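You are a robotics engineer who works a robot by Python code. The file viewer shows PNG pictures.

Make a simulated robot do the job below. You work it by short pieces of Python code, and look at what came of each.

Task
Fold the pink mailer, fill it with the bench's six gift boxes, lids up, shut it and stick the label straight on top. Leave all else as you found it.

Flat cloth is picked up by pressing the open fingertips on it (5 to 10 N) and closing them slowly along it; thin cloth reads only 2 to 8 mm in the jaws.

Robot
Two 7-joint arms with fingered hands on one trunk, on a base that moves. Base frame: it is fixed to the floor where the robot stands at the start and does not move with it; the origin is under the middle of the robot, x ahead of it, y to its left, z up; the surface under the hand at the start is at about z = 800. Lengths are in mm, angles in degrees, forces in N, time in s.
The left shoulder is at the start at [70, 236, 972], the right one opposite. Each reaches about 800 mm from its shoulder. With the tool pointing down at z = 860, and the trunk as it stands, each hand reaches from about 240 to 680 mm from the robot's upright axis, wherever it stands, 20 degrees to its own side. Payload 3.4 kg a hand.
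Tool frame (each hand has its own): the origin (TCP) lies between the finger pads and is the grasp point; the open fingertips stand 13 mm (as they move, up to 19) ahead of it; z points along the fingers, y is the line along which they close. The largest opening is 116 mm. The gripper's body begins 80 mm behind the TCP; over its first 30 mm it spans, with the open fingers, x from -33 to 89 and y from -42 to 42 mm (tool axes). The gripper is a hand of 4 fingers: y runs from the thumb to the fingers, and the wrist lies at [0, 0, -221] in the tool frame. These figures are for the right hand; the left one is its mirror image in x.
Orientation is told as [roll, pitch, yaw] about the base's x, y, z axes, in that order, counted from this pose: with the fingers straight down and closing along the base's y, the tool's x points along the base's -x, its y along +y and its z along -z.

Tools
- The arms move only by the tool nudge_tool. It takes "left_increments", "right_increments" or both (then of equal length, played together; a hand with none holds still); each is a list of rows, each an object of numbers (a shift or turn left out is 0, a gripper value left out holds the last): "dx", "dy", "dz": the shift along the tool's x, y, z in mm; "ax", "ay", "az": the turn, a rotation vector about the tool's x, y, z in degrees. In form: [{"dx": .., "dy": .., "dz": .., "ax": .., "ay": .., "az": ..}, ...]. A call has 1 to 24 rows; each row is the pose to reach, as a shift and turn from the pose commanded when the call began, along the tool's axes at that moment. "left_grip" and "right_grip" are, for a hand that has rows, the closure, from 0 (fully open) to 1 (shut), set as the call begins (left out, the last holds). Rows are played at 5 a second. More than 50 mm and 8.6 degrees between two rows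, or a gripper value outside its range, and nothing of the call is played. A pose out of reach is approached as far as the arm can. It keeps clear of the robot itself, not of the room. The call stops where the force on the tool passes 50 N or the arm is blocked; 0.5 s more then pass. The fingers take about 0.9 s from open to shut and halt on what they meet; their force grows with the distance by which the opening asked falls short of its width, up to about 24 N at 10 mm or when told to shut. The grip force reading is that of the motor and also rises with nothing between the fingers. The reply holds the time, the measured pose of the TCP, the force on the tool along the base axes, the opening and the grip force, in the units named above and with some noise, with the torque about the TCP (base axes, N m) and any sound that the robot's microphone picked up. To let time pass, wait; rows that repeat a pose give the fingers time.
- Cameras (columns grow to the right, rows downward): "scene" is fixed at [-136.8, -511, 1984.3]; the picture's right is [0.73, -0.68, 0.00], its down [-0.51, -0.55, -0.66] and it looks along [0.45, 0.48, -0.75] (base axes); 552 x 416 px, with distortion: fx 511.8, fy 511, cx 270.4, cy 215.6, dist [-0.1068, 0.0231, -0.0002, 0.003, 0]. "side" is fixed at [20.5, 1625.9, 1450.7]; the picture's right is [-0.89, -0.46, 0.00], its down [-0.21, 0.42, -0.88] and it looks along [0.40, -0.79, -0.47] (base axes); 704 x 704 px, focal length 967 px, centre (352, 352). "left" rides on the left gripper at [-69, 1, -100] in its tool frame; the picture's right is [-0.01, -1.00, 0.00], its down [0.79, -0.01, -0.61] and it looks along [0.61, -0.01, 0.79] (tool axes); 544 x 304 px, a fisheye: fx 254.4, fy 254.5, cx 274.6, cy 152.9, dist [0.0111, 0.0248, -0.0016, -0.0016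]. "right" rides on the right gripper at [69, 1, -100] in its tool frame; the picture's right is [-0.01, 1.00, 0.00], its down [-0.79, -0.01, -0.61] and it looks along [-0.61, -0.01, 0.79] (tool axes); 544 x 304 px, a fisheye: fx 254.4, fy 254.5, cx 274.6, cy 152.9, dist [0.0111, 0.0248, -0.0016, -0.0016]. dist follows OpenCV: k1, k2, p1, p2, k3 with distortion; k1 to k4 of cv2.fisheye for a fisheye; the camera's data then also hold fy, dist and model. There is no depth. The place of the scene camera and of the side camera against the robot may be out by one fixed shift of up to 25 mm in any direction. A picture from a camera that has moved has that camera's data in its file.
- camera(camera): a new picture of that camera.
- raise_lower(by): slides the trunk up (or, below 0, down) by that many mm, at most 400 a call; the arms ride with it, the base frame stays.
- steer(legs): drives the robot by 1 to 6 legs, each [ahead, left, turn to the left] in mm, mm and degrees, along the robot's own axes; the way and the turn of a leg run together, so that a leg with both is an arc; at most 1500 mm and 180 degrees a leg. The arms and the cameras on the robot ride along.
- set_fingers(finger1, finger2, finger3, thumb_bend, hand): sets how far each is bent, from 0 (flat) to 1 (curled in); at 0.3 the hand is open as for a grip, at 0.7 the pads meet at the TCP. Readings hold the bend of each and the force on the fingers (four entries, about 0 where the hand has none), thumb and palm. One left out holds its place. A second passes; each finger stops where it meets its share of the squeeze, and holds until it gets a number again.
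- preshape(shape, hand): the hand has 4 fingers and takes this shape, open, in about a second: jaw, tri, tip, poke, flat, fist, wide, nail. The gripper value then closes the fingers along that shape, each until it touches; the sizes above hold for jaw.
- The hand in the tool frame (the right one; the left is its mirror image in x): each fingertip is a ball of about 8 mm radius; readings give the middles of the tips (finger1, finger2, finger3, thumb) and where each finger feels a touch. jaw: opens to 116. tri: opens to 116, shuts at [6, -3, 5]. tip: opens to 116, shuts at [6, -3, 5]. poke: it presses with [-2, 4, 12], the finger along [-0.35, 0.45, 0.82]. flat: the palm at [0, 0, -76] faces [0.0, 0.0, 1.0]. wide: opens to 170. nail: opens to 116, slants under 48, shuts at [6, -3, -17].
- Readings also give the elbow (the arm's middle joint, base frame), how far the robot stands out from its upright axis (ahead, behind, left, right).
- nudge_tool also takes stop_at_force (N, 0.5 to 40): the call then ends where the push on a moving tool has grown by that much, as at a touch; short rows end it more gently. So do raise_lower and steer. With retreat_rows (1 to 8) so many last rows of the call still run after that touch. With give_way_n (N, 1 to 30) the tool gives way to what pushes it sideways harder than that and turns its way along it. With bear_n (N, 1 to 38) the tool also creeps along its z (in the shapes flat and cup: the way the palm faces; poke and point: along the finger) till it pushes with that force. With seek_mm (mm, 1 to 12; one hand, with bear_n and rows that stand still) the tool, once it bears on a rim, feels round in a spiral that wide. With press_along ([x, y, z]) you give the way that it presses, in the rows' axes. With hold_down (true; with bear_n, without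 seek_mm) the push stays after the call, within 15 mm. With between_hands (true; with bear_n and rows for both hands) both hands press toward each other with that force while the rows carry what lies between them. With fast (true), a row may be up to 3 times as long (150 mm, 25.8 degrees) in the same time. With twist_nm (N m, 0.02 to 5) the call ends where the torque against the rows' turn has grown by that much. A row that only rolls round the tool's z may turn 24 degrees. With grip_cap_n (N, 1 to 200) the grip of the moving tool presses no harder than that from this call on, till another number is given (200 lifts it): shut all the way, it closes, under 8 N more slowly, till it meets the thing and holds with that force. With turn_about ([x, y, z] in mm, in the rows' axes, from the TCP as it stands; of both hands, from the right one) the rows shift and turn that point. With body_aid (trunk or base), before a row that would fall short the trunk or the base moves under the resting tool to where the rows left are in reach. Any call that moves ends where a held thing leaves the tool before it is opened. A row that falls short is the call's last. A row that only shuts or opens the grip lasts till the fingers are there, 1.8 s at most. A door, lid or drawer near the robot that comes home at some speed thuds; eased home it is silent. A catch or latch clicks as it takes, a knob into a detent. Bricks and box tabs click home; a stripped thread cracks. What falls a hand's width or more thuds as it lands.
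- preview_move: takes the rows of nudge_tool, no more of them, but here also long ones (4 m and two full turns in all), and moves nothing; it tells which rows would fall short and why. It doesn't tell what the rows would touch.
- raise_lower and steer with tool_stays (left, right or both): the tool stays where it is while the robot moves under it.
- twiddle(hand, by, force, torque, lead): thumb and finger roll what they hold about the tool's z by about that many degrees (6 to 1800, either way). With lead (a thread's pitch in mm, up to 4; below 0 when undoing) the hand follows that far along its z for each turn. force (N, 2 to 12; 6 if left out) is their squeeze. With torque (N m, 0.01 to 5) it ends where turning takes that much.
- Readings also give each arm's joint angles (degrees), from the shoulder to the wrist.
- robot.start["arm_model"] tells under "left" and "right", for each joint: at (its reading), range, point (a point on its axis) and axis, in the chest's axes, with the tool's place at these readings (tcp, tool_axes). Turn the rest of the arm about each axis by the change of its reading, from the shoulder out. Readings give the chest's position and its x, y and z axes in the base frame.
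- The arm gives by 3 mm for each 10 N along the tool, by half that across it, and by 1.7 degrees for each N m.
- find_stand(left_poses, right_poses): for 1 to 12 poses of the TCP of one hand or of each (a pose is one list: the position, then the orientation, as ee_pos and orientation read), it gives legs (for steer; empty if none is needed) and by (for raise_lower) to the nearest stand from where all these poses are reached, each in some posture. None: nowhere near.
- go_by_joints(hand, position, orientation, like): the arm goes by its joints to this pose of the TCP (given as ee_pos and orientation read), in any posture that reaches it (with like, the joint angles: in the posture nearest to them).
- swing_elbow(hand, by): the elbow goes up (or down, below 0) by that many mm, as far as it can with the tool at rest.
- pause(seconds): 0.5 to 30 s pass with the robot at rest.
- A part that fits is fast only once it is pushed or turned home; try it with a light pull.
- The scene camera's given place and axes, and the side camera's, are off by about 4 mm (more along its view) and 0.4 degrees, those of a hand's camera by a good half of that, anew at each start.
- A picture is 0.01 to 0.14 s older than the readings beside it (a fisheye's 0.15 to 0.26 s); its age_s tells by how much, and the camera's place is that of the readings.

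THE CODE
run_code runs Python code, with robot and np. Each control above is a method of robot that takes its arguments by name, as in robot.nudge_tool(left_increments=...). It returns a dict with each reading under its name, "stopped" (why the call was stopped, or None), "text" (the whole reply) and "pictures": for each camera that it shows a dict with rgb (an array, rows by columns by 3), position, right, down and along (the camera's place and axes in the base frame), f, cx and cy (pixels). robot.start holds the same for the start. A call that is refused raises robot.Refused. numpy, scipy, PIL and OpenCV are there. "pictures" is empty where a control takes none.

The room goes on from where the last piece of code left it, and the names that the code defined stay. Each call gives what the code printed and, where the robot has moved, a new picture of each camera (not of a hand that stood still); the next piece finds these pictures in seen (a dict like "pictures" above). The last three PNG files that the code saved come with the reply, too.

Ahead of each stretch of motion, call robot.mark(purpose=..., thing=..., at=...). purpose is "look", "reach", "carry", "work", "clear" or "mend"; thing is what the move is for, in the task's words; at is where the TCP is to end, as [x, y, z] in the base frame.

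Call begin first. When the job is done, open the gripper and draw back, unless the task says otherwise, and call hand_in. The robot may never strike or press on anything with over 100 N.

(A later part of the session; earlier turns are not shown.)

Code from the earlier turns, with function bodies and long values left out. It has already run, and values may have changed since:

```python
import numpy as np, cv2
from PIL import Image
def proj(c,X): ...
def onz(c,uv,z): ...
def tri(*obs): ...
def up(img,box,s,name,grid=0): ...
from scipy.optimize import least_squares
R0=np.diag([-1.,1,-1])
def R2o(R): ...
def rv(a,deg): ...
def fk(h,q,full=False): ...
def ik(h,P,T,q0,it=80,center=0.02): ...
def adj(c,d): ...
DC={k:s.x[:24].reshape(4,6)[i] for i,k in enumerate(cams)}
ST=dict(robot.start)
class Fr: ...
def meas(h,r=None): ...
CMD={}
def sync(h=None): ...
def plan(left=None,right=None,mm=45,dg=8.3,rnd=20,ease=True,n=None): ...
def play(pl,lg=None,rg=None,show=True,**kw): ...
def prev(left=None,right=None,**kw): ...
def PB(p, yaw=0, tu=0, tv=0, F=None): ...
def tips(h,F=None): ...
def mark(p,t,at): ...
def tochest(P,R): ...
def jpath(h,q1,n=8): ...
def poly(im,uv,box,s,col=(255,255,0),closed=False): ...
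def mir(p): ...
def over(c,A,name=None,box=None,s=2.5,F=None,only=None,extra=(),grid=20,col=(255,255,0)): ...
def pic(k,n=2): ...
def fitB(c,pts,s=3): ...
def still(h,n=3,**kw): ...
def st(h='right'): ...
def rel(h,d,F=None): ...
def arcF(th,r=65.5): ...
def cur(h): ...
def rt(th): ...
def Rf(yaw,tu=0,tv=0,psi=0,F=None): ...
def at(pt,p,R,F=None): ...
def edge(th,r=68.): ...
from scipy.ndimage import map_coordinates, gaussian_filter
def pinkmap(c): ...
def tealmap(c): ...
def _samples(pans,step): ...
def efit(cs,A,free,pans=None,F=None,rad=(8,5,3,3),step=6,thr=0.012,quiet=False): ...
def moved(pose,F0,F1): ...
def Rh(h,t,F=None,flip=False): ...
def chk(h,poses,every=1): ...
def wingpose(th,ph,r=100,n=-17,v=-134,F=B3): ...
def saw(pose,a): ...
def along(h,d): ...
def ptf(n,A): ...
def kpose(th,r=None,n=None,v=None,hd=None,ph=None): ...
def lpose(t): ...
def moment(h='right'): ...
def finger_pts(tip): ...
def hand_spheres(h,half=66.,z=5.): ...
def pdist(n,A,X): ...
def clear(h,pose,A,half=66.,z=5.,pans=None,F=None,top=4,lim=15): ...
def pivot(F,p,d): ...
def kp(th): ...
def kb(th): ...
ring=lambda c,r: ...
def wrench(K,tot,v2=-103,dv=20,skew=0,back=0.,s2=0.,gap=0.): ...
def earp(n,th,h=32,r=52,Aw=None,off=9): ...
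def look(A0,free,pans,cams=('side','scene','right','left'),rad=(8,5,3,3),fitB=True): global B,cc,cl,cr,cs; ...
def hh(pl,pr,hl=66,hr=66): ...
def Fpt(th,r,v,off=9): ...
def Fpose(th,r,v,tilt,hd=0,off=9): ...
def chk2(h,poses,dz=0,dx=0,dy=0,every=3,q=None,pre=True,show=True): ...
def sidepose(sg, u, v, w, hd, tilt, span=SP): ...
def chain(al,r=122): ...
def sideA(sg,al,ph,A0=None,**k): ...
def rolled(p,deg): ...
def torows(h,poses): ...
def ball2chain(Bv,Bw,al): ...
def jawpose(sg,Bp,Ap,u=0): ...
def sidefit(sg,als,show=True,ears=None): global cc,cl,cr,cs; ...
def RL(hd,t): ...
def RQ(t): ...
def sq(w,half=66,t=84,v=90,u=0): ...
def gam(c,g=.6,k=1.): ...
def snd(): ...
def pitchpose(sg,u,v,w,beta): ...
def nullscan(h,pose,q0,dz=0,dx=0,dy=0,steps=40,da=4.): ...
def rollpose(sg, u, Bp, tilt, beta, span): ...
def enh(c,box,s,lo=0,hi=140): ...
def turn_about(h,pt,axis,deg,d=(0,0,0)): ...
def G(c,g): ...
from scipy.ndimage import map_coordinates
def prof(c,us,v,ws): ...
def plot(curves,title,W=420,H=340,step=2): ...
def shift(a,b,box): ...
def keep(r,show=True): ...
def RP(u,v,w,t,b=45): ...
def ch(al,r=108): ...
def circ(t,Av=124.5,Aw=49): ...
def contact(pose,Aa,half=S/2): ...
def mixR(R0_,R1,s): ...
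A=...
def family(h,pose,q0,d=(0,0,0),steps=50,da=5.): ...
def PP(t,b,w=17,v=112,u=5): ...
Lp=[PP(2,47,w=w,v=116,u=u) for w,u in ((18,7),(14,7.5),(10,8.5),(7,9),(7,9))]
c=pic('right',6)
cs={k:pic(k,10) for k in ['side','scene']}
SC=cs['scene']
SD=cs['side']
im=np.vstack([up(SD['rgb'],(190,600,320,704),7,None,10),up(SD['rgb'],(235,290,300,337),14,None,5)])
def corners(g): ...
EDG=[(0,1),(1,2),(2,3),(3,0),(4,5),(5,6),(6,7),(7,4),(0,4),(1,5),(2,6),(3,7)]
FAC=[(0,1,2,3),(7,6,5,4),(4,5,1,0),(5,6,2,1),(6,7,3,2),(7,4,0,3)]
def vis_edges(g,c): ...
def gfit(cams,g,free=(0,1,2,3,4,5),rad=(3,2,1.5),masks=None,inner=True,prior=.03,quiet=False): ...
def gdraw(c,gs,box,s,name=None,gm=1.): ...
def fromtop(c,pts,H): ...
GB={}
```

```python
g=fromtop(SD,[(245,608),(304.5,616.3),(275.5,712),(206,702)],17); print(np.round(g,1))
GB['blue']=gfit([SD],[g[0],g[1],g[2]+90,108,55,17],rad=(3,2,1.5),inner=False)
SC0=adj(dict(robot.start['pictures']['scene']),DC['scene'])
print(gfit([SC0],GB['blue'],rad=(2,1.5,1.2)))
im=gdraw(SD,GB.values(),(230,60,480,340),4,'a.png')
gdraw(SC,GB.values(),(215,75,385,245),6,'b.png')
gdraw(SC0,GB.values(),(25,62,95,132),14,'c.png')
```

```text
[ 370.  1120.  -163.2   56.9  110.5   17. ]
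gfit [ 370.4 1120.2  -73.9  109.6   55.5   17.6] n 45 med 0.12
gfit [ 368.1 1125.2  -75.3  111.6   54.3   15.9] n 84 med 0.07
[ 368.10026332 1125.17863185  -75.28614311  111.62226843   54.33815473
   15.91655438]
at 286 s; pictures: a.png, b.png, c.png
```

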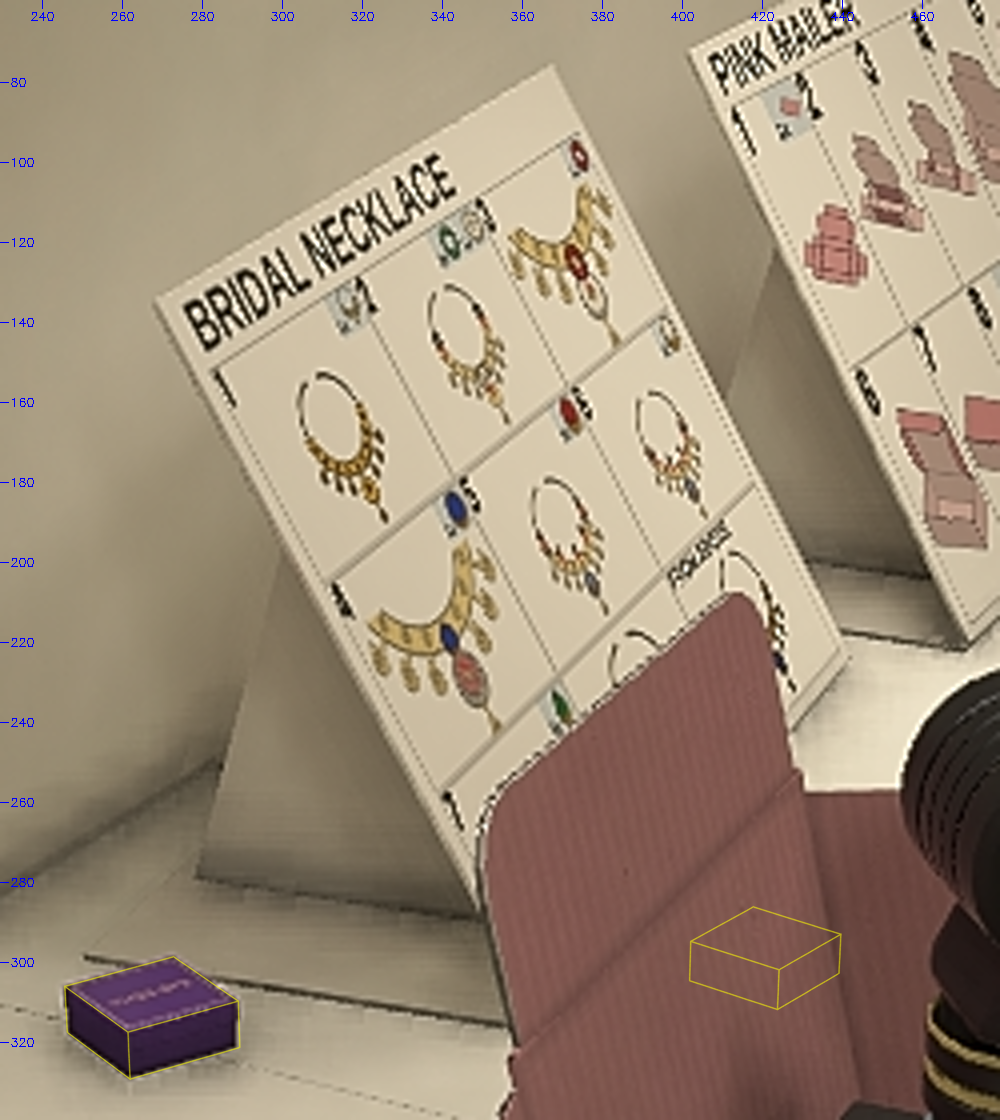

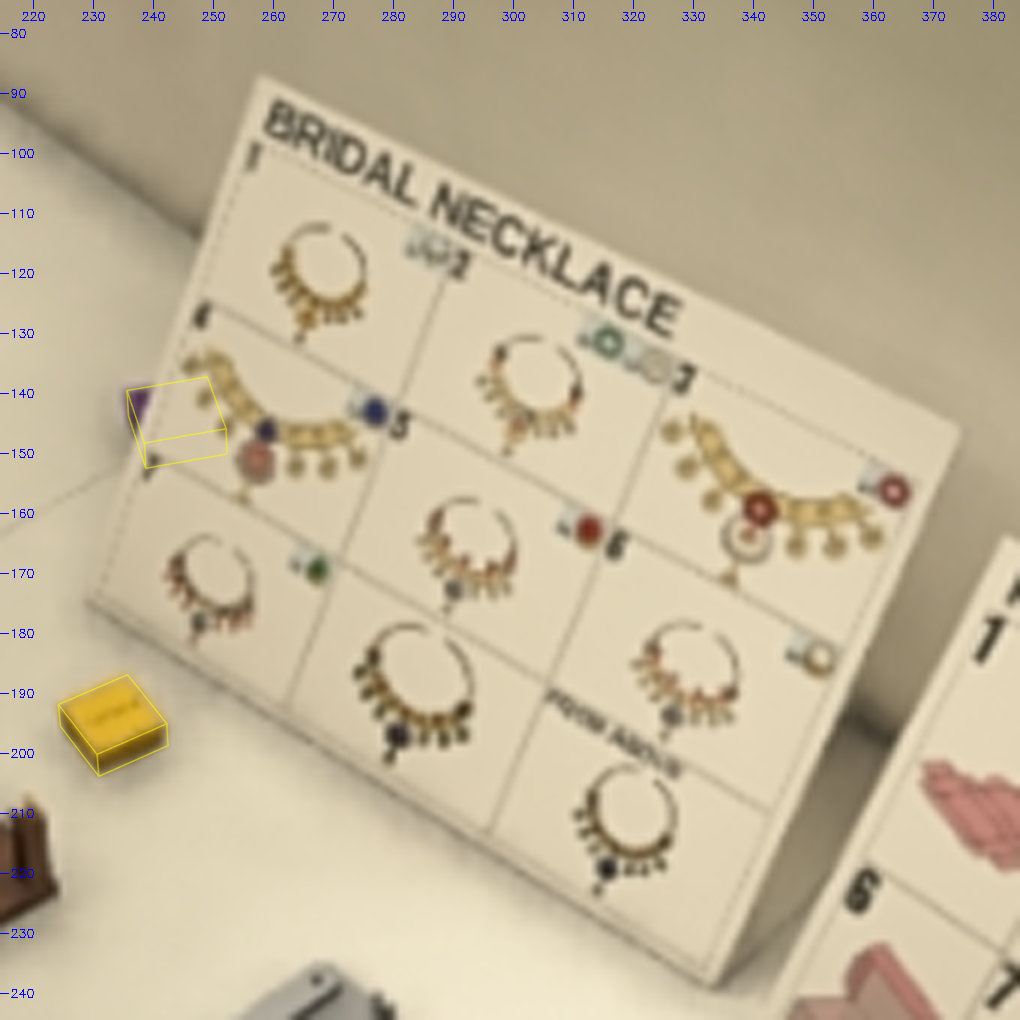

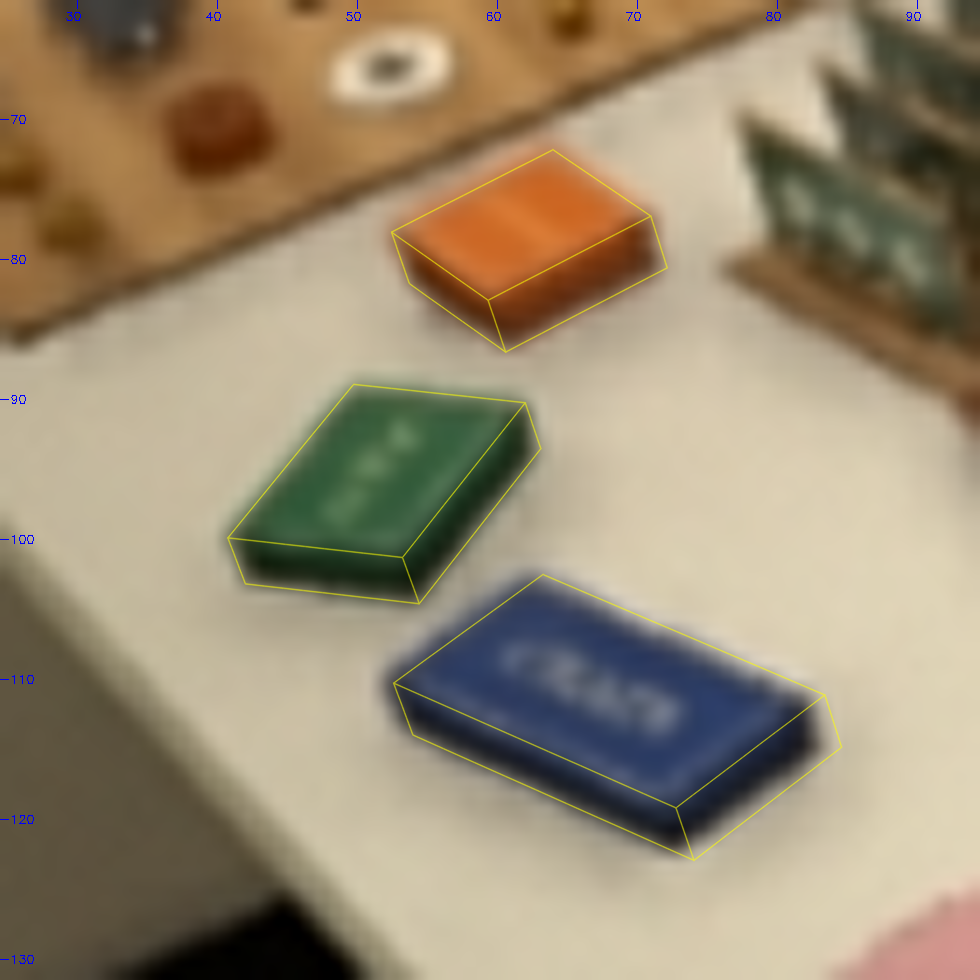

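```python
TL,e=tri((SD,(268,134)),(SC,(258,86.5))); print(TL.round(),e)
TR,e=tri((SD,(367.5,75.5)),(SC,(375,146))); print(TR.round(),e)
BL=onz(SC,(229,174),803); BR=onz(SC,(333,238),803); print(BL.round(),BR.round(), onz(SD,np.array([(250,299),(356,316.),(279,278)]),800).round())
def Rv(yaw,pitch=0,hd=0): # vertical hand with yaw, leaned so that fingers point along heading hd
    return rv([0,0,1],hd)@rv([0,1,0],-pitch)@rv([0,0,1],yaw-hd)@R0
def best(h,pose,base,cz,hd=0,seeds=None):
    C=rv([0,0,1],hd); o=np.array([base[0],base[1],cz]); P=C.T@(pose[0]-o); T=C.T@pose[1]; out=None
    for s in seeds or ([50,30,-75,90,55,-80,-30],[50,30,-75,90,55,-80,60],[50,30,-75,90,55,-80,-120]):
        q,e,m=ik(h,P,T,s,it=50)
        if e<1 and (out is None or m>out[0]): out=(round(m),q.round().astype(int).tolist(),(fk(h,q,True)[2][3]@C.T+o).round().astype(int).tolist())
    return out
for base,cz in (((65,805),1130),((65,805),1200),((40,805),1100)):
    print(base,cz); mx=base[0]+446; my=base[1]-13
    for nm,h,p in [('blue','left',((370,1121,813),Rv(106))),('blue up','left',((370,1121,910),Rv(106))),('blue2','left',((370,1121,813),Rv(-74))),('green','left',((371,1262,813),Rv(215))),('orange','left',((458,1342,813),Rv(185))),('placeL','left',((mx+25,my-38,815),Rv(180))),('overL','left',((mx,my+38,905),Rv(180))),
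       ('purple','right',((729,522,814),Rv(-28,8,-28))),('purple2','right',((729,522,814),Rv(62,0))),('yellow','right',((547,365,813),Rv(-11))),('cream','right',((321,233,813),Rv(5))),('cream up','right',((321,233,920),Rv(5))),('placeR','right',((mx,my+38,832),Rv(0)))]:
        print('  ',nm,best(h,(np.array(p[0],float),p[1]),base,cz))
```

```text
[ 750.  468. 1066.] [0.4030545757262797, 0.4030545757265105]
[ 798.   51. 1065.] [0.12142948268350665, 0.12142948268348193]
[602. 452. 803.] [652.  38. 803.] [[792. 472. 800.]
 [616. 451. 800.]
 [794. 381. 800.]]
(65, 805) 1130
   blue (8, [46, 92, -69, 136, 74, -74, -117], [153, 1314, 1127])
   blue up (4, [56, 97, -57, 140, 92, -86, -119], [135, 1314, 1149])
   blue2 (8, [27, 92, -50, 136, 75, -73, 63], [154, 1313, 1130])
   green (24, [30, 108, -59, 120, 91, -58, -39], [115, 1307, 1193])
   orange (41, [44, 88, -60, 88, 89, -74, -85], [166, 1312, 1117])
   placeL (26, [78, 3, -91, 71, 79, -84, -21], [401, 1025, 1072])
   overL (28, [93, 21, -94, 95, 92, -87, -16], [398, 1113, 1142])
   purple (19, [76, 13, -66, 21, 62, -78, -55], [400, 531, 1075])
   purple2 None
   yellow (33, [64, 69, -73, 83, 82, -82, -65], [249, 322, 1082])
   cream (32, [48, 115, -80, 106, 99, -58, -105], [71, 306, 1192])
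   cream up (25, [59, 122, -71, 109, 103, -78, -107], [35, 320, 1200])
   placeR (31, [81, 10, -93, 84, 82, -84, -15], [404, 547, 1087])
(65, 805) 1200
   blue (15, [40, 85, -75, 129, 64, -66, -115], [171, 1310, 1168])
   blue up (6, [49, 94, -66, 138, 79, -77, -118], [146, 1314, 1205])
   blue2 (15, [22, 85, -56, 129, 63, -68, 64], [166, 1309, 1161])
   green (31, [28, 99, -66, 113, 82, -53, -36], [135, 1314, 1221])
   orange (50, [44, 82, -69, 82, 88, -65, -86], [184, 1307, 1163])
   placeL (23, [63, 0, -83, 64, 63, -84, -27], [378, 1011, 1080])
   overL (31, [81, 21, -93, 93, 82, -84, -17], [396, 1110, 1161])
   purple None
   purple2 None
   yellow (41, [56, 64, -72, 76, 79, -74, -67], [258, 334, 1125])
   cream (41, [34, 106, -79, 99, 100, -45, -104], [109, 297, 1244])
   cream up (29, [53, 118, -78, 108, 100, -65, -106], [54, 312, 1266])
   placeR (32, [68, 9, -90, 79, 70, -83, -19], [389, 555, 1099])
(40, 805) 1100
   blue (11, [53, 89, -67, 133, 80, -80, -119], [140, 1312, 1091])
   blue up (9, [56, 90, -49, 135, 95, -94, -119], [135, 1313, 1106])
   blue2 (11, [34, 89, -48, 133, 80, -81, 61], [139, 1312, 1089])
   green (27, [39, 104, -59, 117, 92, -68, -39], [91, 1310, 1145])
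   orange (34, [57, 84, -65, 84, 88, -81, -86], [159, 1309, 1082])
   placeL (27, [81, 4, -91, 73, 82, -86, -20], [380, 1028, 1060])
   overL (27, [97, 21, -94, 95, 97, -88, -17], [371, 1112, 1132])
   purple None
   purple2 None
   yellow (29, [71, 65, -75, 77, 83, -86, -67], [245, 332, 1060])
   cream (34, [50, 113, -75, 104, 99, -66, -104], [51, 304, 1156])
   cream up (29, [55, 118, -62, 105, 104, -83, -105], [28, 313, 1171])
   placeR (30, [86, 11, -94, 86, 86, -85, -15], [381, 545, 1079])
at 286 s; pictures: none, as the robot has not moved
```

```python
print(robot.start.get('stands out'),robot.start.get('chest position'))
im=up(G(SC0,.8),(0,150,300,416),3.6,None,20); s=3.6; box=np.array((0,150,300,416))
for z in (0,250):
    poly(im,proj(SC0,np.array([[263,-263,z],[263,263,z],[-263,263,z]],float)),box,s,(255,255,0))
poly(im,proj(SC0,np.array([[0,0,z] for z in range(0,1100,50)],float)),box,s,(0,255,255))
Image.fromarray(im).save('a.png')
im=up(G(SC,.8),(0,150,300,416),3.6,None,20)
for z in (0,250):
    poly(im,proj(SC,np.array([[263,-263,z],[263,263,z],[-263,263,z]],float)+[-141,759,0]),box,s,(255,255,0))
for x in (330,430): poly(im,proj(SC,np.array([[x,y,250] for y in range(400,1200,50)],float)),box,s,(255,0,0))
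Image.fromarray(im).save('b.png')
```

```text
[550.0, 263.0, 570.0, 299.0] [2.2, 2.0, 971.6]
at 286 s; pictures: a.png, b.png
```

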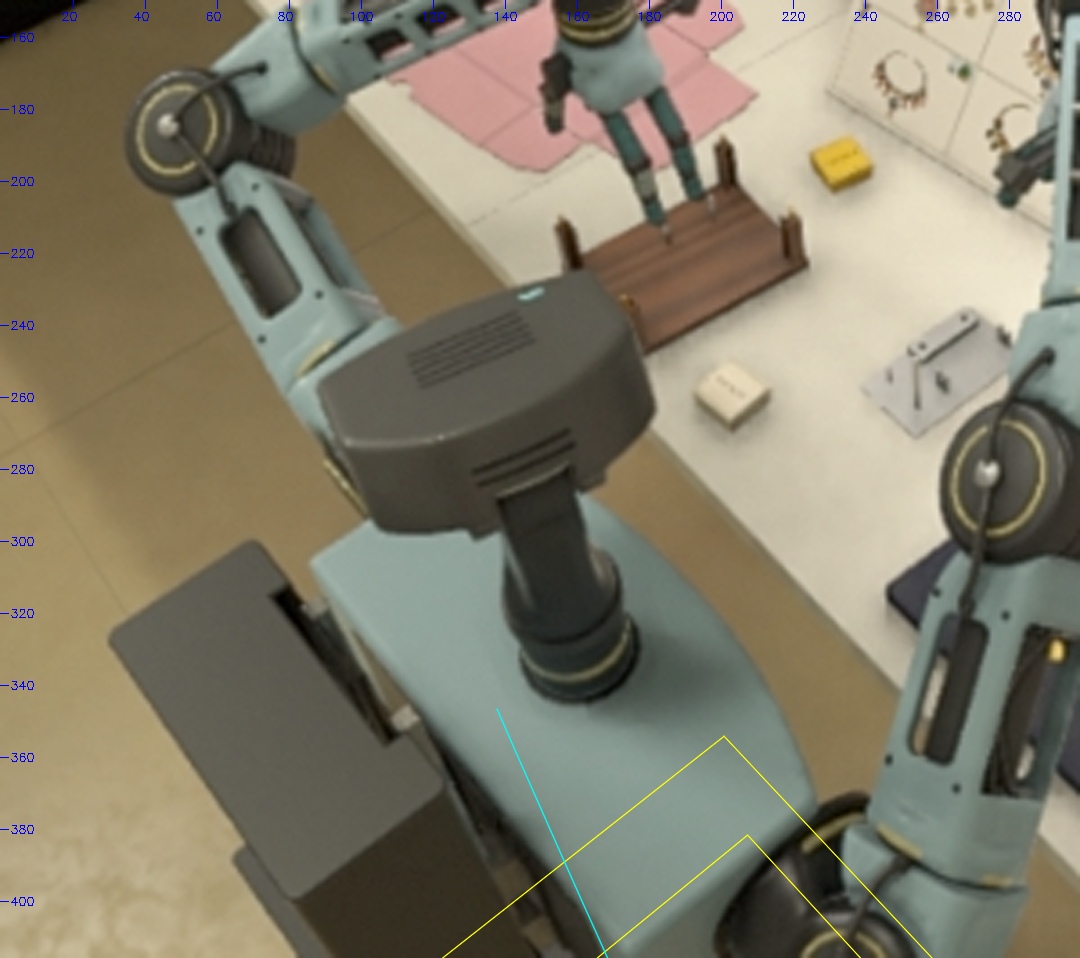

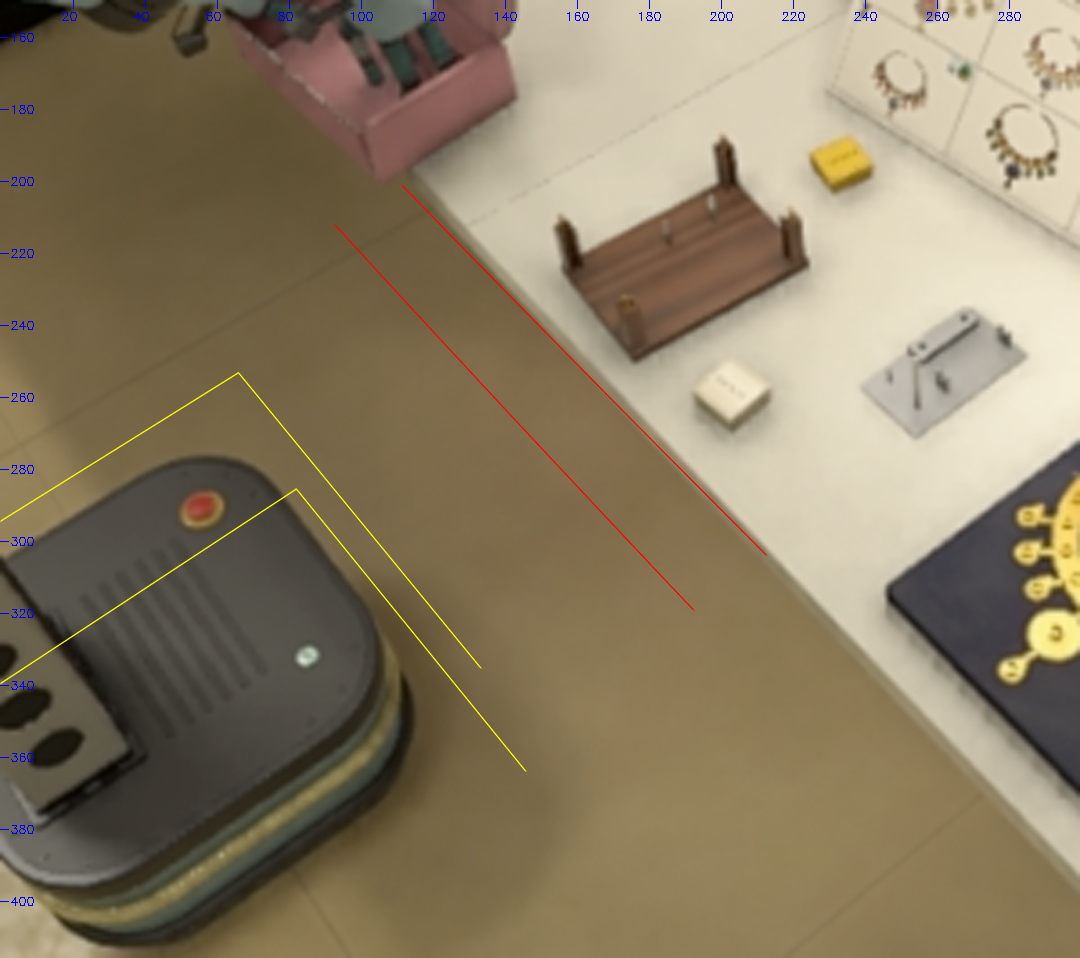

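```python
B,A=efit([SD,SC],sideA(1,90,180,A,efL=90,ekL=90),['x','y','yaw','K','lid'],pans=['F','K','lid','T','oL','oR'],rad=(5,3,2,2))
print(tips('left'))
v0=B.l(CMD['left'][0])[1]-0.5
Lp=[PP(2,47,w=24,v=v0,u=6),PP(6,50,w=56,v=v0,u=-10),PP(16,54,w=92,v=v0+2,u=-28),PP(36,54,w=140,v=v0+60,u=-45)]
pl=plan(left=Lp,rnd=12); print([clear('left',p,A,31,top=1,lim=8) for p in pl['left']])
n=len(pl['left']); pl['right']=[rel('right',[0.5,3*min(1,(i+1)/4),4.5*min(1,(i+1)/4)]) for i in range(n)]
pr=robot.preview_move(left_increments=torows('left',pl['left'])); print(pr['text'][:300])
if 'every row is in reach' in pr['text']:
    mark('clear','pink mailer',Lp[-1][0])
    r=play(pl,lg=0.6); st('right')
    c=pic('right',6); up(G(c,.6),(470,0,544,130),8,'b.png',10)
```

```text
fit {'x': 306.1, 'y': 747.7, 'yaw': 3.4, 'K': 87.0, 'lid': -9.6} n [126, 168] med 0.28
[[ 10.4 101.3  10.6]
 [ 37.5  99.3  37.9]
 [ 37.8 122.5  37.5]
 [ 10.7 123.4  11.4]]
[[(7.8, 'oL', 'body')], [], [], [], [], []]
every row is in reach
left fingertips at the last pose, as now bent (base frame): [[255.0, 908.0, 944.0], [276.0, 926.0, 969.0], [275.0, 945.0, 956.0], [253.0, 927.0, 931.0]]
t=288.2 stop=None
  l pos [260.7, 927.4, 952.1] ori [51.3, 41.1, -137.4] F [0.0, 0.3, -0.3] w 46.7 gf 0.0
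  r pos [320.3, 715.1, 816.5] ori [-0.2, 0.0, 2.2] F [4.1, -1.1, 14.1] w 38.1 gf 0.8
   right tcp [ 12.3 -33.3  16.5] cmd [ 12.2 -34.9  11.5] F [ 4.  -1.3 14.1] ff [2.0, 2.5, 1.3, 0.0, 7.0, 0.0] 
   tips [[-6.0, -6.8, 12.6], [32.2, -7.6, 12.5], [30.9, -61.1, 12.3], [-6.3, -59.2, 11.8]]
at 288 s; pictures: scene, left, side, b.png
```

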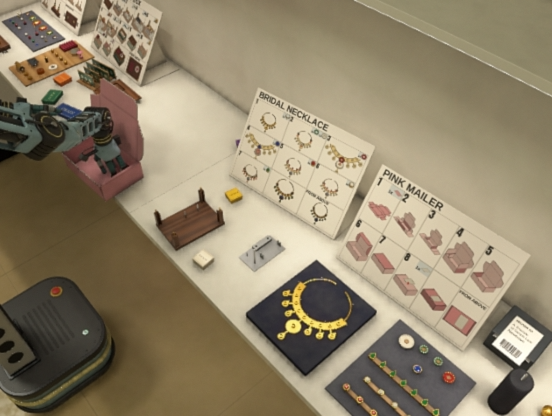

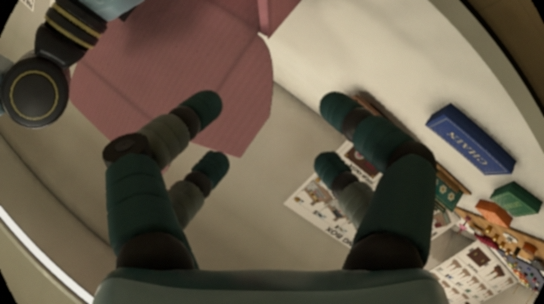

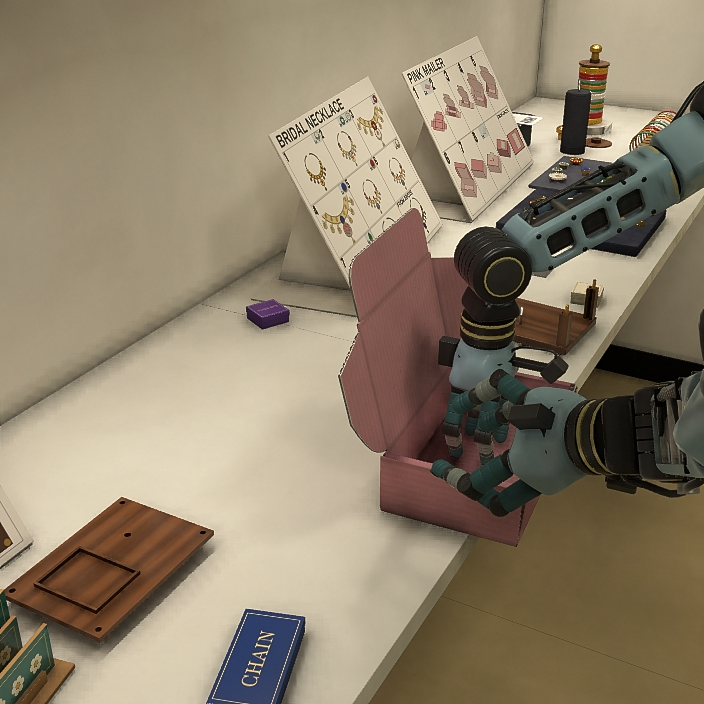

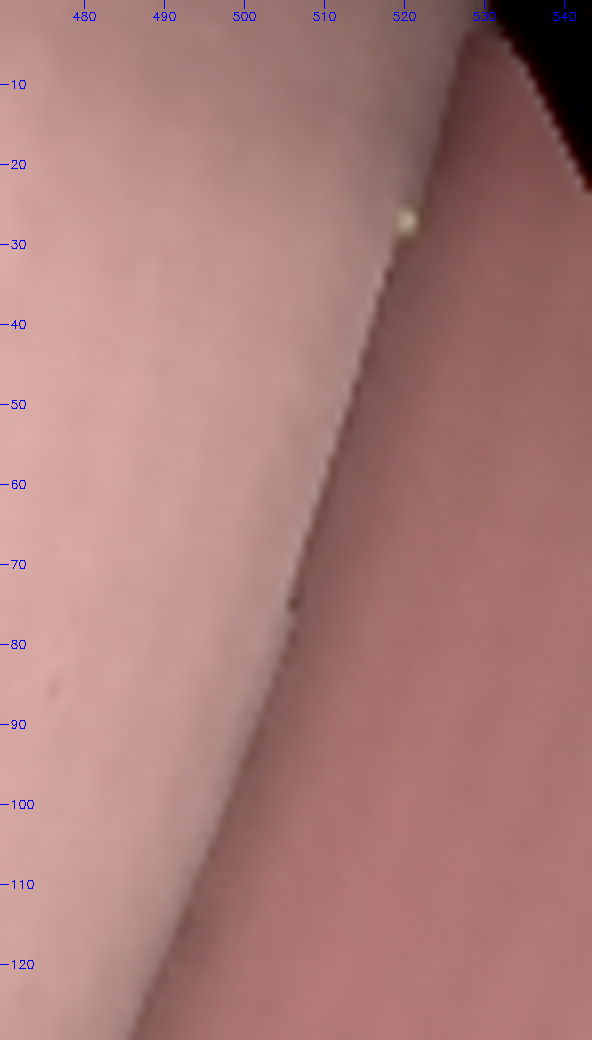

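```python
L0=pic('left',4)
for k in ('blue','green','orange'):
    print(k,GB[k].round(1)); 
gdraw(L0,GB.values(),(400,80,544,260),6,'a.png',.8)
mark('carry','pink mailer: slide it onto the bench',meas('right')[0]+[226,40,0])
r=keep(robot.steer(legs=[[226,8,3]])); snd(); print(ST['robot x, y, heading'],ST['chest position'])
```

```text
blue [ 370.4 1120.2  -73.9  109.6   55.5   17.6]
green [ 371.6 1262.9   35.5   73.7   54.9   15.7]
orange [ 458.  1342.6    4.8   55.4   53.6   17.9]
t=290.1 stop=None
  l pos [469.2, 954.1, 952.5] ori [51.3, 41.2, -134.7] F [-0.3, -0.4, 0.9] w 46.7 gf 0.2
  r pos [540.3, 745.5, 816.5] ori [-0.1, 0.0, 4.8] F [3.4, 0.8, 11.3] w 37.7 gf 0.7
   sounds: []
[78.1, 767.4, 1.6] [77.9, 768.1, 1390.1]
at 290 s; pictures: scene, right, left, side, a.png
```

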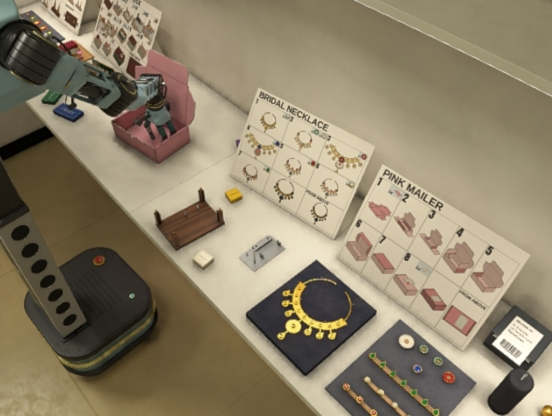

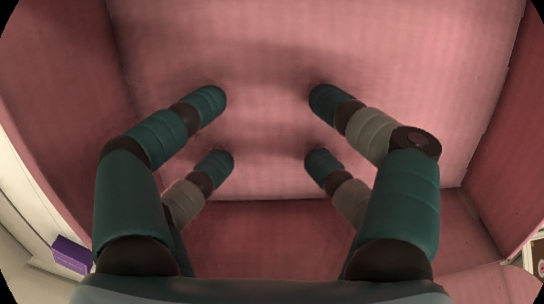

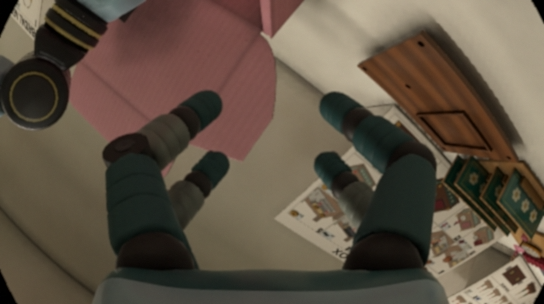

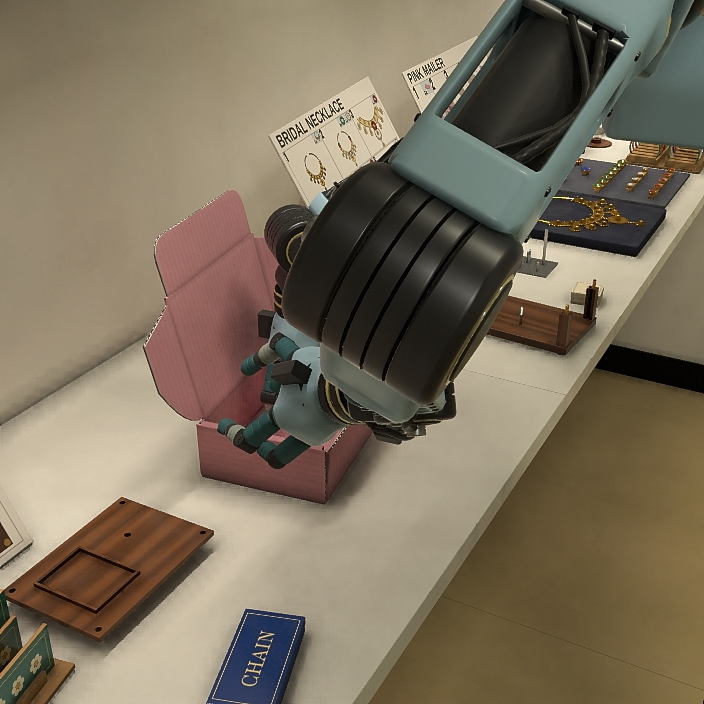

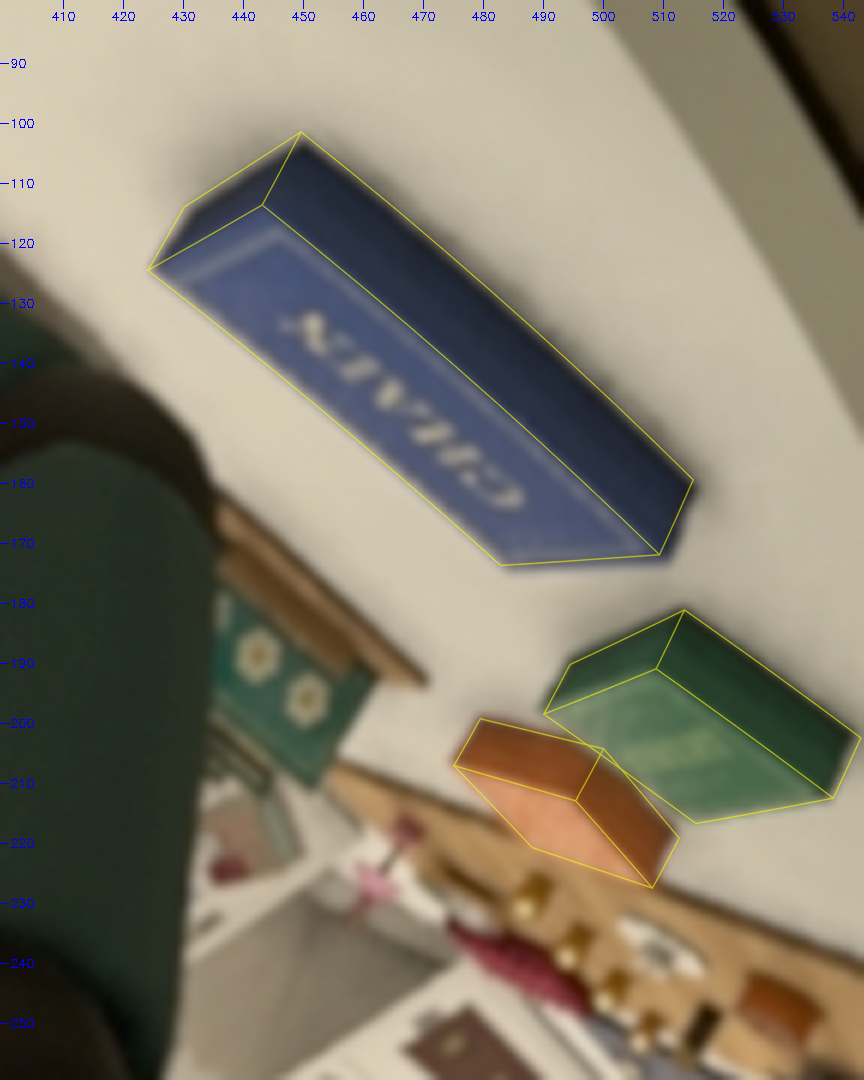

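```python
cs={k:pic(k,4) for k in ['side','scene','right']}
B,A=efit([cs['side'],cs['scene']],A,['x','y','yaw','K','lid'],pans=['F','K','lid','T','oL','oR','wL','wR'],F=Fr(524,779,6.2,800),rad=(6,4,2,2))
over(cs['right'],A,'a.png',None,2.2,only=['base','K','iL','iR'])
GB['blue']=gfit([SD,SC0,L0],GB['blue'],rad=(2,1.5,1.5),inner=False)
GB['green']=gfit([SC,L0],GB['green'],rad=(1.5,1.2),inner=False)
GB['orange']=gfit([SC,L0],GB['orange'],rad=(1.5,1.2),inner=False)
sync('left'); print(ST['left_joint angles'])
tgt=(np.array([372,1116,1115.]),Rv(106))
q1,e,m=ik('left',*tochest(*tgt),[40,85,-75,125,64,-66,-115]); print(q1.round(),e,m)
jpath('left',q1)
```

```text
fit {'x': 520.1, 'y': 779.8, 'yaw': 6.7, 'K': 90.0, 'lid': -13.7} n [180, 284] med 0.48
gfit [ 369.8 1122.1  -74.   111.4   55.1   17.7] n 152 med 0.25
gfit [ 371.3 1260.4   34.6   72.8   54.6   17.7] n 113 med 0.13
gfit [ 458.  1341.1    4.7   54.5   54.2   18.7] n 105 med 0.18
[21.8, 61.3, -88.8, 114.4, 126.7, 47.0, -117.6]
[  37.  101.  -53.  138.   85.  -74. -125.] 3.1800009316885247e-13 6.351174437786852
0.0 tcp [-32. 177. 154.] z [ 0.81 -0.35 -0.47] elbow [-272.  487.  445.]
0.12 tcp [-20. 154. 190.] z [ 0.73 -0.54 -0.43] elbow [-272.  500.  467.]
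0.25 tcp [-22. 140. 222.] z [ 0.6  -0.68 -0.42] elbow [-275.  511.  489.]
0.38 tcp [-35. 138. 246.] z [ 0.45 -0.76 -0.47] elbow [-279.  520.  512.]
0.5 tcp [-53. 151. 260.] z [ 0.3  -0.77 -0.57] elbow [-285.  528.  535.]
0.62 tcp [-72. 180. 268.] z [ 0.17 -0.69 -0.71] elbow [-294.  534.  558.]
0.75 tcp [-87. 225. 275.] z [ 0.07 -0.53 -0.85] elbow [-304.  538.  581.]
0.88 tcp [-99. 284. 288.] z [ 0.02 -0.29 -0.96] elbow [-317.  539.  603.]
1.0 tcp [-108.  351.  315.] z [-0.  0. -1.] elbow [-331.  539.  625.]
at 290 s; pictures: a.png
```

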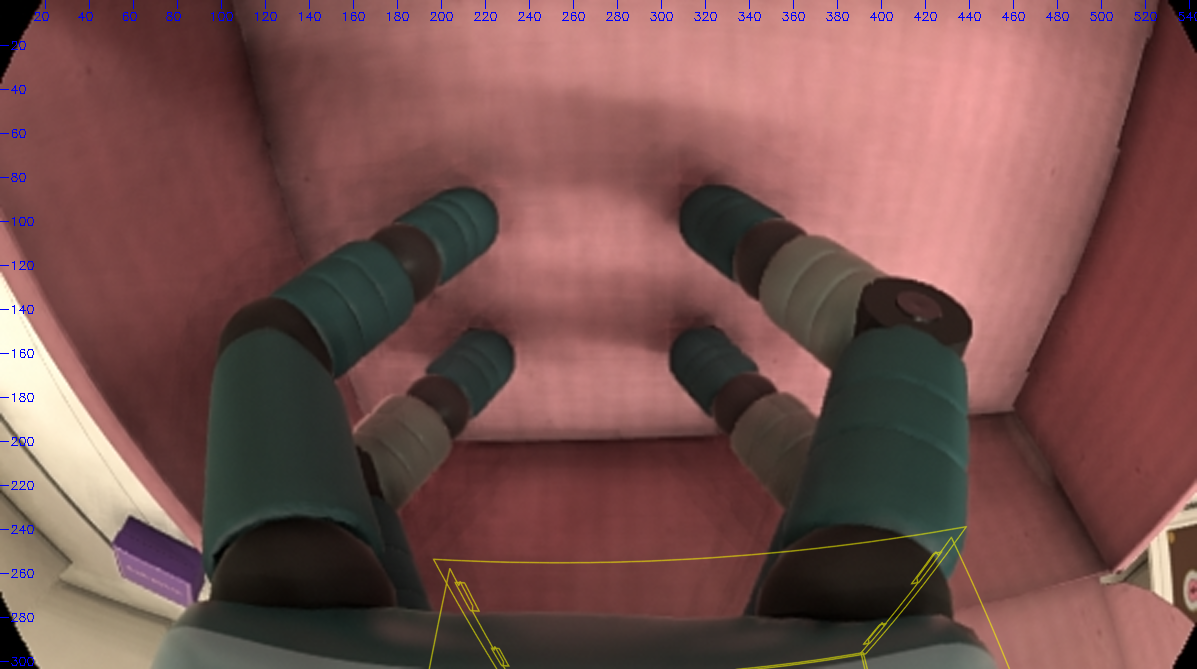

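```python
mark('reach','blue gift box',[372,1116,910])
r=keep(robot.go_by_joints(hand='left',position=tgt[0].tolist(),orientation=[float(x) for x in R2o(tgt[1])],like=[float(x) for x in q1])); snd(); print(ST['left_joint angles'])
r=keep(robot.raise_lower(by=-205,tool_stays='right')); snd(); print(ST['left_joint angles'],ST['right_joint angles'],ST['chest position'])
sync(); CMD['right']=(CMD['right'][0]-[0,0,.3*ST['right_force'][2]],CMD['right'][1])
cs={k:pic(k,3) for k in ['side','scene','right','left']}
gdraw(cs['left'],GB.values(),(0,0,544,304),2.2,'a.png',.8)
B,A=efit([cs['side'],cs['scene']],A,['x','y','yaw','K','lid'],pans=['F','K','lid','T','oL','oR','wL','wR'],rad=(4,2,2))
over(cs['right'],A,'b.png',None,2.2,only=['base','K','iL','iR'])
```

```text
t=292.7 stop=None
  l pos [372.3, 1116.2, 1114.3] ori [0.0, 0.0, 106.1] F [0.1, 0.2, 0.4] w 46.6 gf 0.1
  r pos [538.5, 745.0, 817.2] ori [0.0, 0.1, 4.8] F [-1.1, 0.3, 4.1] w 37.8 gf 0.2
   sounds: []
[39.7, 101.4, -55.1, 138.7, 84.6, -73.7, -124.3]
t=296.2 stop=None
  l pos [372.1, 1115.8, 910.0] ori [0.0, -0.1, 106.1] F [-0.6, -0.2, -0.6] w 46.6 gf 0.2
  r pos [538.5, 745.1, 817.2] ori [0.0, 0.1, 4.8] F [-0.3, -1.2, 1.6] w 40.3 gf 0.0
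   sounds: []
[36.0, 102.0, -51.6, 138.7, 85.0, -72.9, -124.2] [46.0, 13.6, -59.9, 85.9, 45.6, -99.6, -36.8] [79.7, 768.9, 1184.9]
fit {'x': 520.5, 'y': 778.6, 'yaw': 6.8, 'K': 88.9, 'lid': -12.2} n [135, 226] med 0.47
at 296 s; pictures: scene, left, side, a.png, b.png
```

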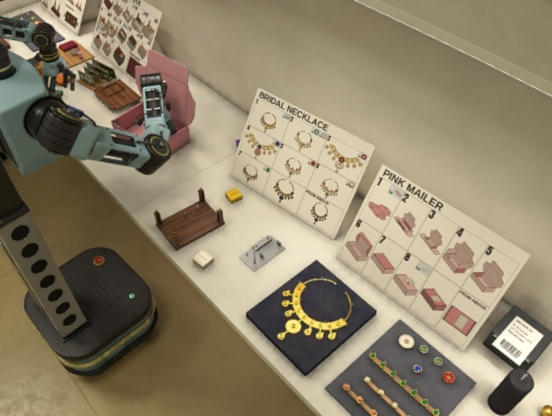

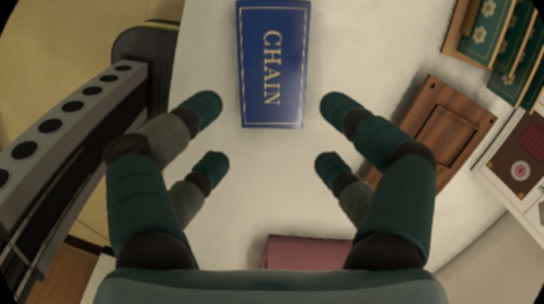

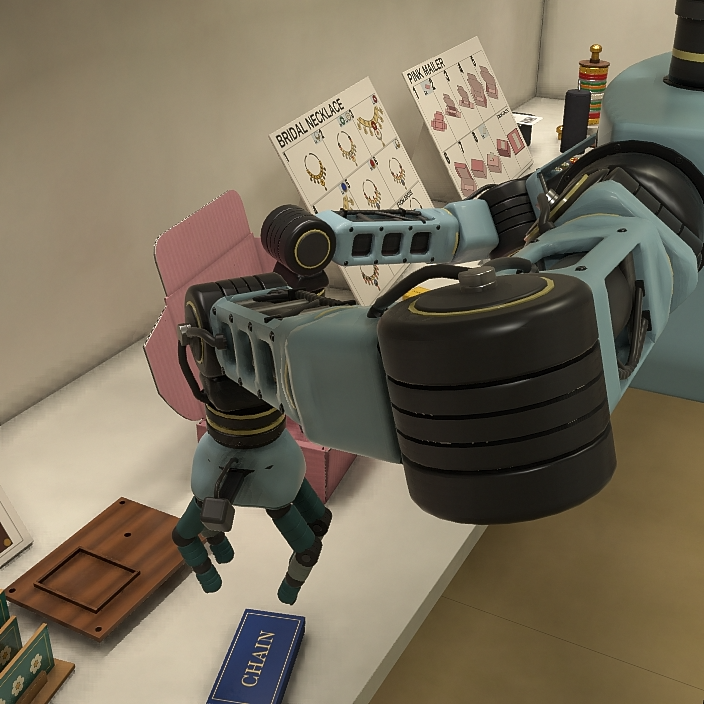

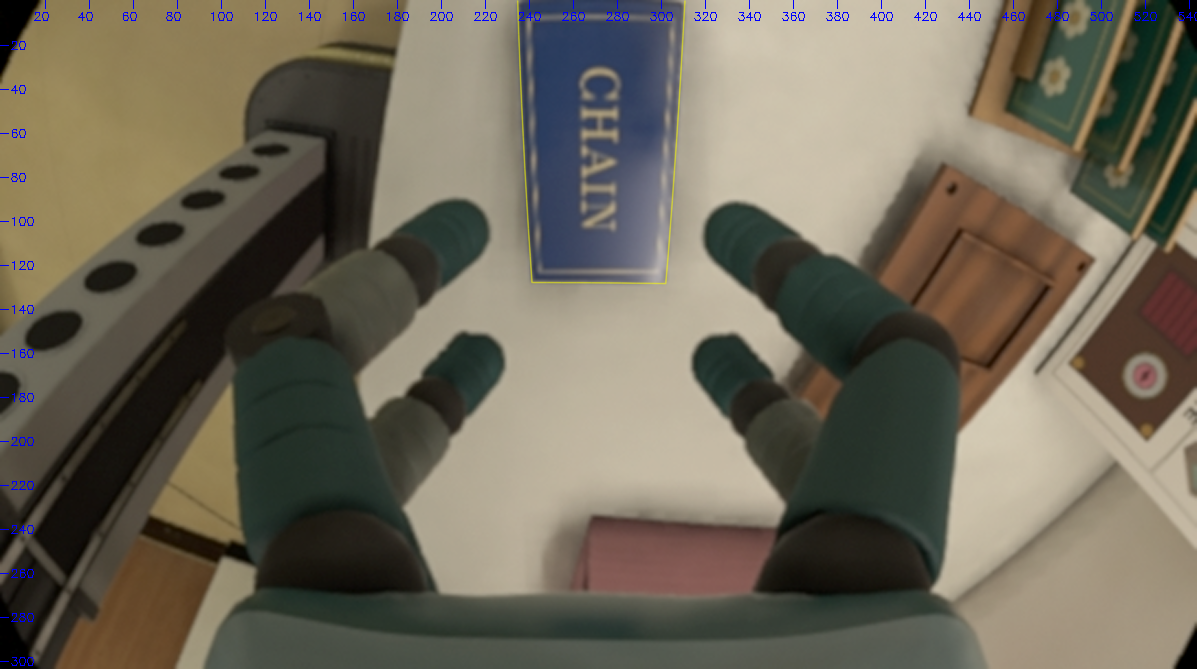

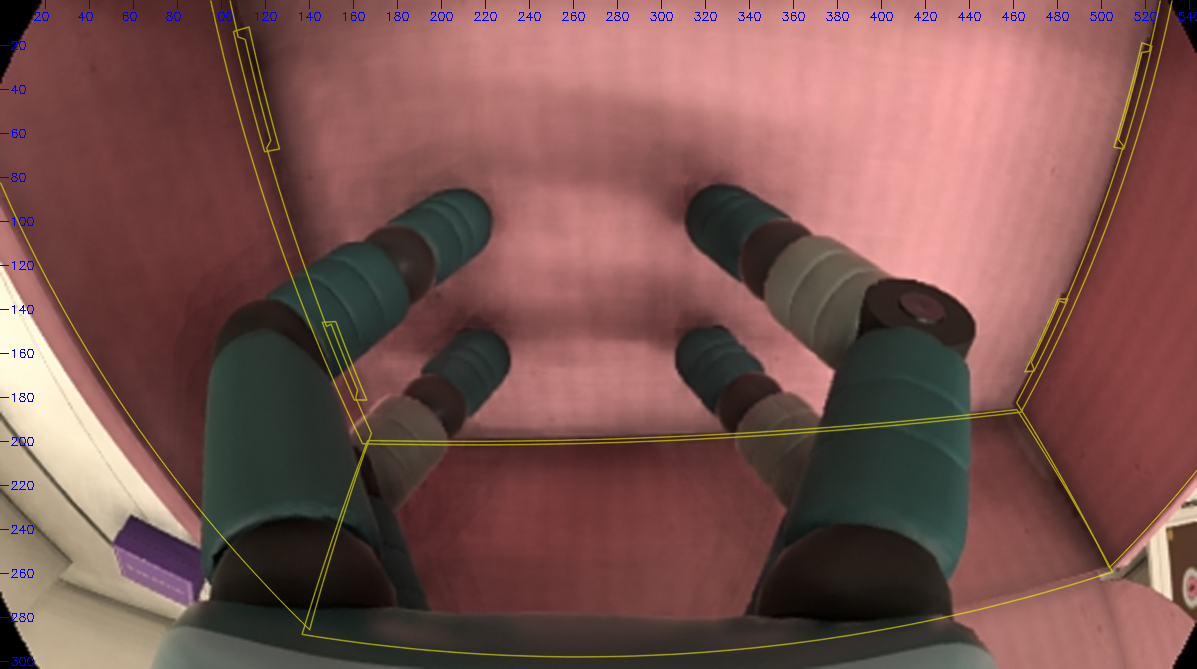

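```python
CARD=np.array([[602,452,803],[652,38,803],[798,51,1065],[750,468,1066.]])
def quad_dist(X,Q):
    e1=Q[1]-Q[0]; e2=Q[3]-Q[0]; L1=np.linalg.norm(e1); e1=e1/L1; e2=e2-e1*(e2@e1); L2=np.linalg.norm(e2); e2/=L2; n=np.cross(e1,e2); d=X-Q[0]
    a=d@e1; b=d@e2; return np.sqrt((a-np.clip(a,0,L1))**2+(b-np.clip(b,0,L2))**2+(d@n)**2)-3
def box_dist(X,g):
    z0=g[6] if len(g)>6 else 800.; R=rv([0,0,1],g[2]); q=np.abs((X-[g[0],g[1],z0+g[5]/2])@R)-np.array(g[3:6])/2
    return np.linalg.norm(np.maximum(q,0),axis=1)+np.minimum(q.max(1),0)
POSTS=[(307,420),(296,317),(461,403),(450,300)]
def clear2(h,pose,half,skip=(),lim=12,top=3,A_=None,held=None):
    Sx,N=hand_spheres(h,half); X=Sx[:,:3]@pose[1].T+pose[0]; r=Sx[:,3]
    if held is not None:
        q=np.array([(a,b,c) for a in(-1,0,1) for b in (-1,0,1) for c in (-1,1)])*np.array(held[:3])/2+[0,0,held[3] if len(held)>3 else 6.5]
        X=np.vstack([X,q@pose[1].T+pose[0]]); r=np.r_[r,np.zeros(len(q))]; N=N+['held']*len(q)
    out=[]
    def add(d,nm):
        d=d-r; i=d.argmin()
        if d[i]<lim: out.append((round(float(d[i]),1),nm,N[i]))
    XB=B.l(X)
    if np.linalg.norm(B.l(pose[0])[:2])<420:
        for n in ('F','K','lid','T','wL','wR','iL','iR','oL','oR','sL','sR'): add(pdist(n,A_ or A,XB)-.25,n)
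    add(quad_dist(X,CARD),'card')
    for p in POSTS: add(np.hypot(np.hypot(X[:,0]-p[0],X[:,1]-p[1]),np.maximum(X[:,2]-874,0))-10,'post')
    for k,g in GB.items():
        if k not in skip: add(box_dist(X,g),k)
    return sorted(out)[:top]
def scan(h,poses,half,**k):
    w={}
    P=[CMD[h]]+list(poses)
    for i,(a,b) in enumerate(zip(P[:-1],P[1:])):
        for s in (.5,1):
            for d,n,m in clear2(h,(a[0]+(b[0]-a[0])*s,mixR(a[1],b[1],s)),half,**k):
                if n not in w or d<w[n][0]: w[n]=(d,m,i)
    return w
def gp(k,z,yaw,dx=0,pitch=0): 
    g=GB[k]; return np.array([g[0],g[1],z])+dx*np.array([np.cos(np.radians(yaw)),np.sin(np.radians(yaw)),0]),Rv(yaw,pitch,yaw)
def GW(w): return 1-w/116.
yp=GB['purple'][2]+90
Rw=[PB([14,-33,60],yaw=-2),PB([8,-36,104],yaw=-4),PB([0,-205,112],yaw=-18),PB([95,-252,108],yaw=-30),gp('purple',878,yp,dx=-12)]
Lw=[gp('blue',860,106),gp('blue',815.5,106)]
pr_=plan(right=Rw,rnd=25)['right']; print(len(pr_),scan('right',pr_,28)); print(scan('right',pr_[4:],40))
print(clear2('right',gp('purple',816,yp),40,skip=['purple'],lim=30))
print(chk2('right',pr_,every=3)[0]); prev(right=Rw+[gp('purple',816,yp)])
```

```text
11 {'iR': (7.2, 'f3_7', 0), 'sR': (8.4, 'f3_7', 0), 'wR': (5.9, 'f1_7', 7), 'card': (2.1, 'f3_7', 9)}
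{'oR': (7.2, 'th_0', 0), 'sR': (10.6, 'th_1', 0), 'wR': (1.3, 'f1_7', 3), 'card': (-3.8, 'f3_7', 5)}
[(-0.7, 'card', 'wrist')]
0 [ 69  20 -85  87  70 -86 -26] err 0.0 marg 29 elbow [-150. -289.  291.] wrist [ 14. -34. 262.]
3 [ 81  36 -90 101  82 -87 -20] err 0.0 marg 28 elbow [-172. -360.  349.] wrist [   4. -112.  329.]
6 [ 83  48 -90  94  85 -85 -26] err 0.0 marg 30 elbow [-207. -402.  359.] wrist [  39. -224.  332.]
9 [ 80  26 -87  47  84 -84 -41] err 0.0 marg 31 elbow [-149. -320.  344.] wrist [ 149. -268.  307.]
10 [ 80  18 -84  31  83 -83 -47] err 0.0 marg 29 elbow [-135. -284.  340.] wrist [ 167. -273.  299.]
(0, 26)
13 rows; right hand would fall short: row 12, 13 (row 12: the arm is stretched; short by 15.0 mm and 0.0 degrees; the last pose is in reach with the trunk moved by -100.0 mm; with body_aid the robot looks for a place from which the rows are in reach)
right fingertips at the last pose, as now bent (base frame): [[727.0, 555.0, 811.0], [760.0, 537.0, 811.0], [734.0, 488.0, 811.0], [701.0, 506.0, 811.0]]
at 296 s; pictures: scene, side
```

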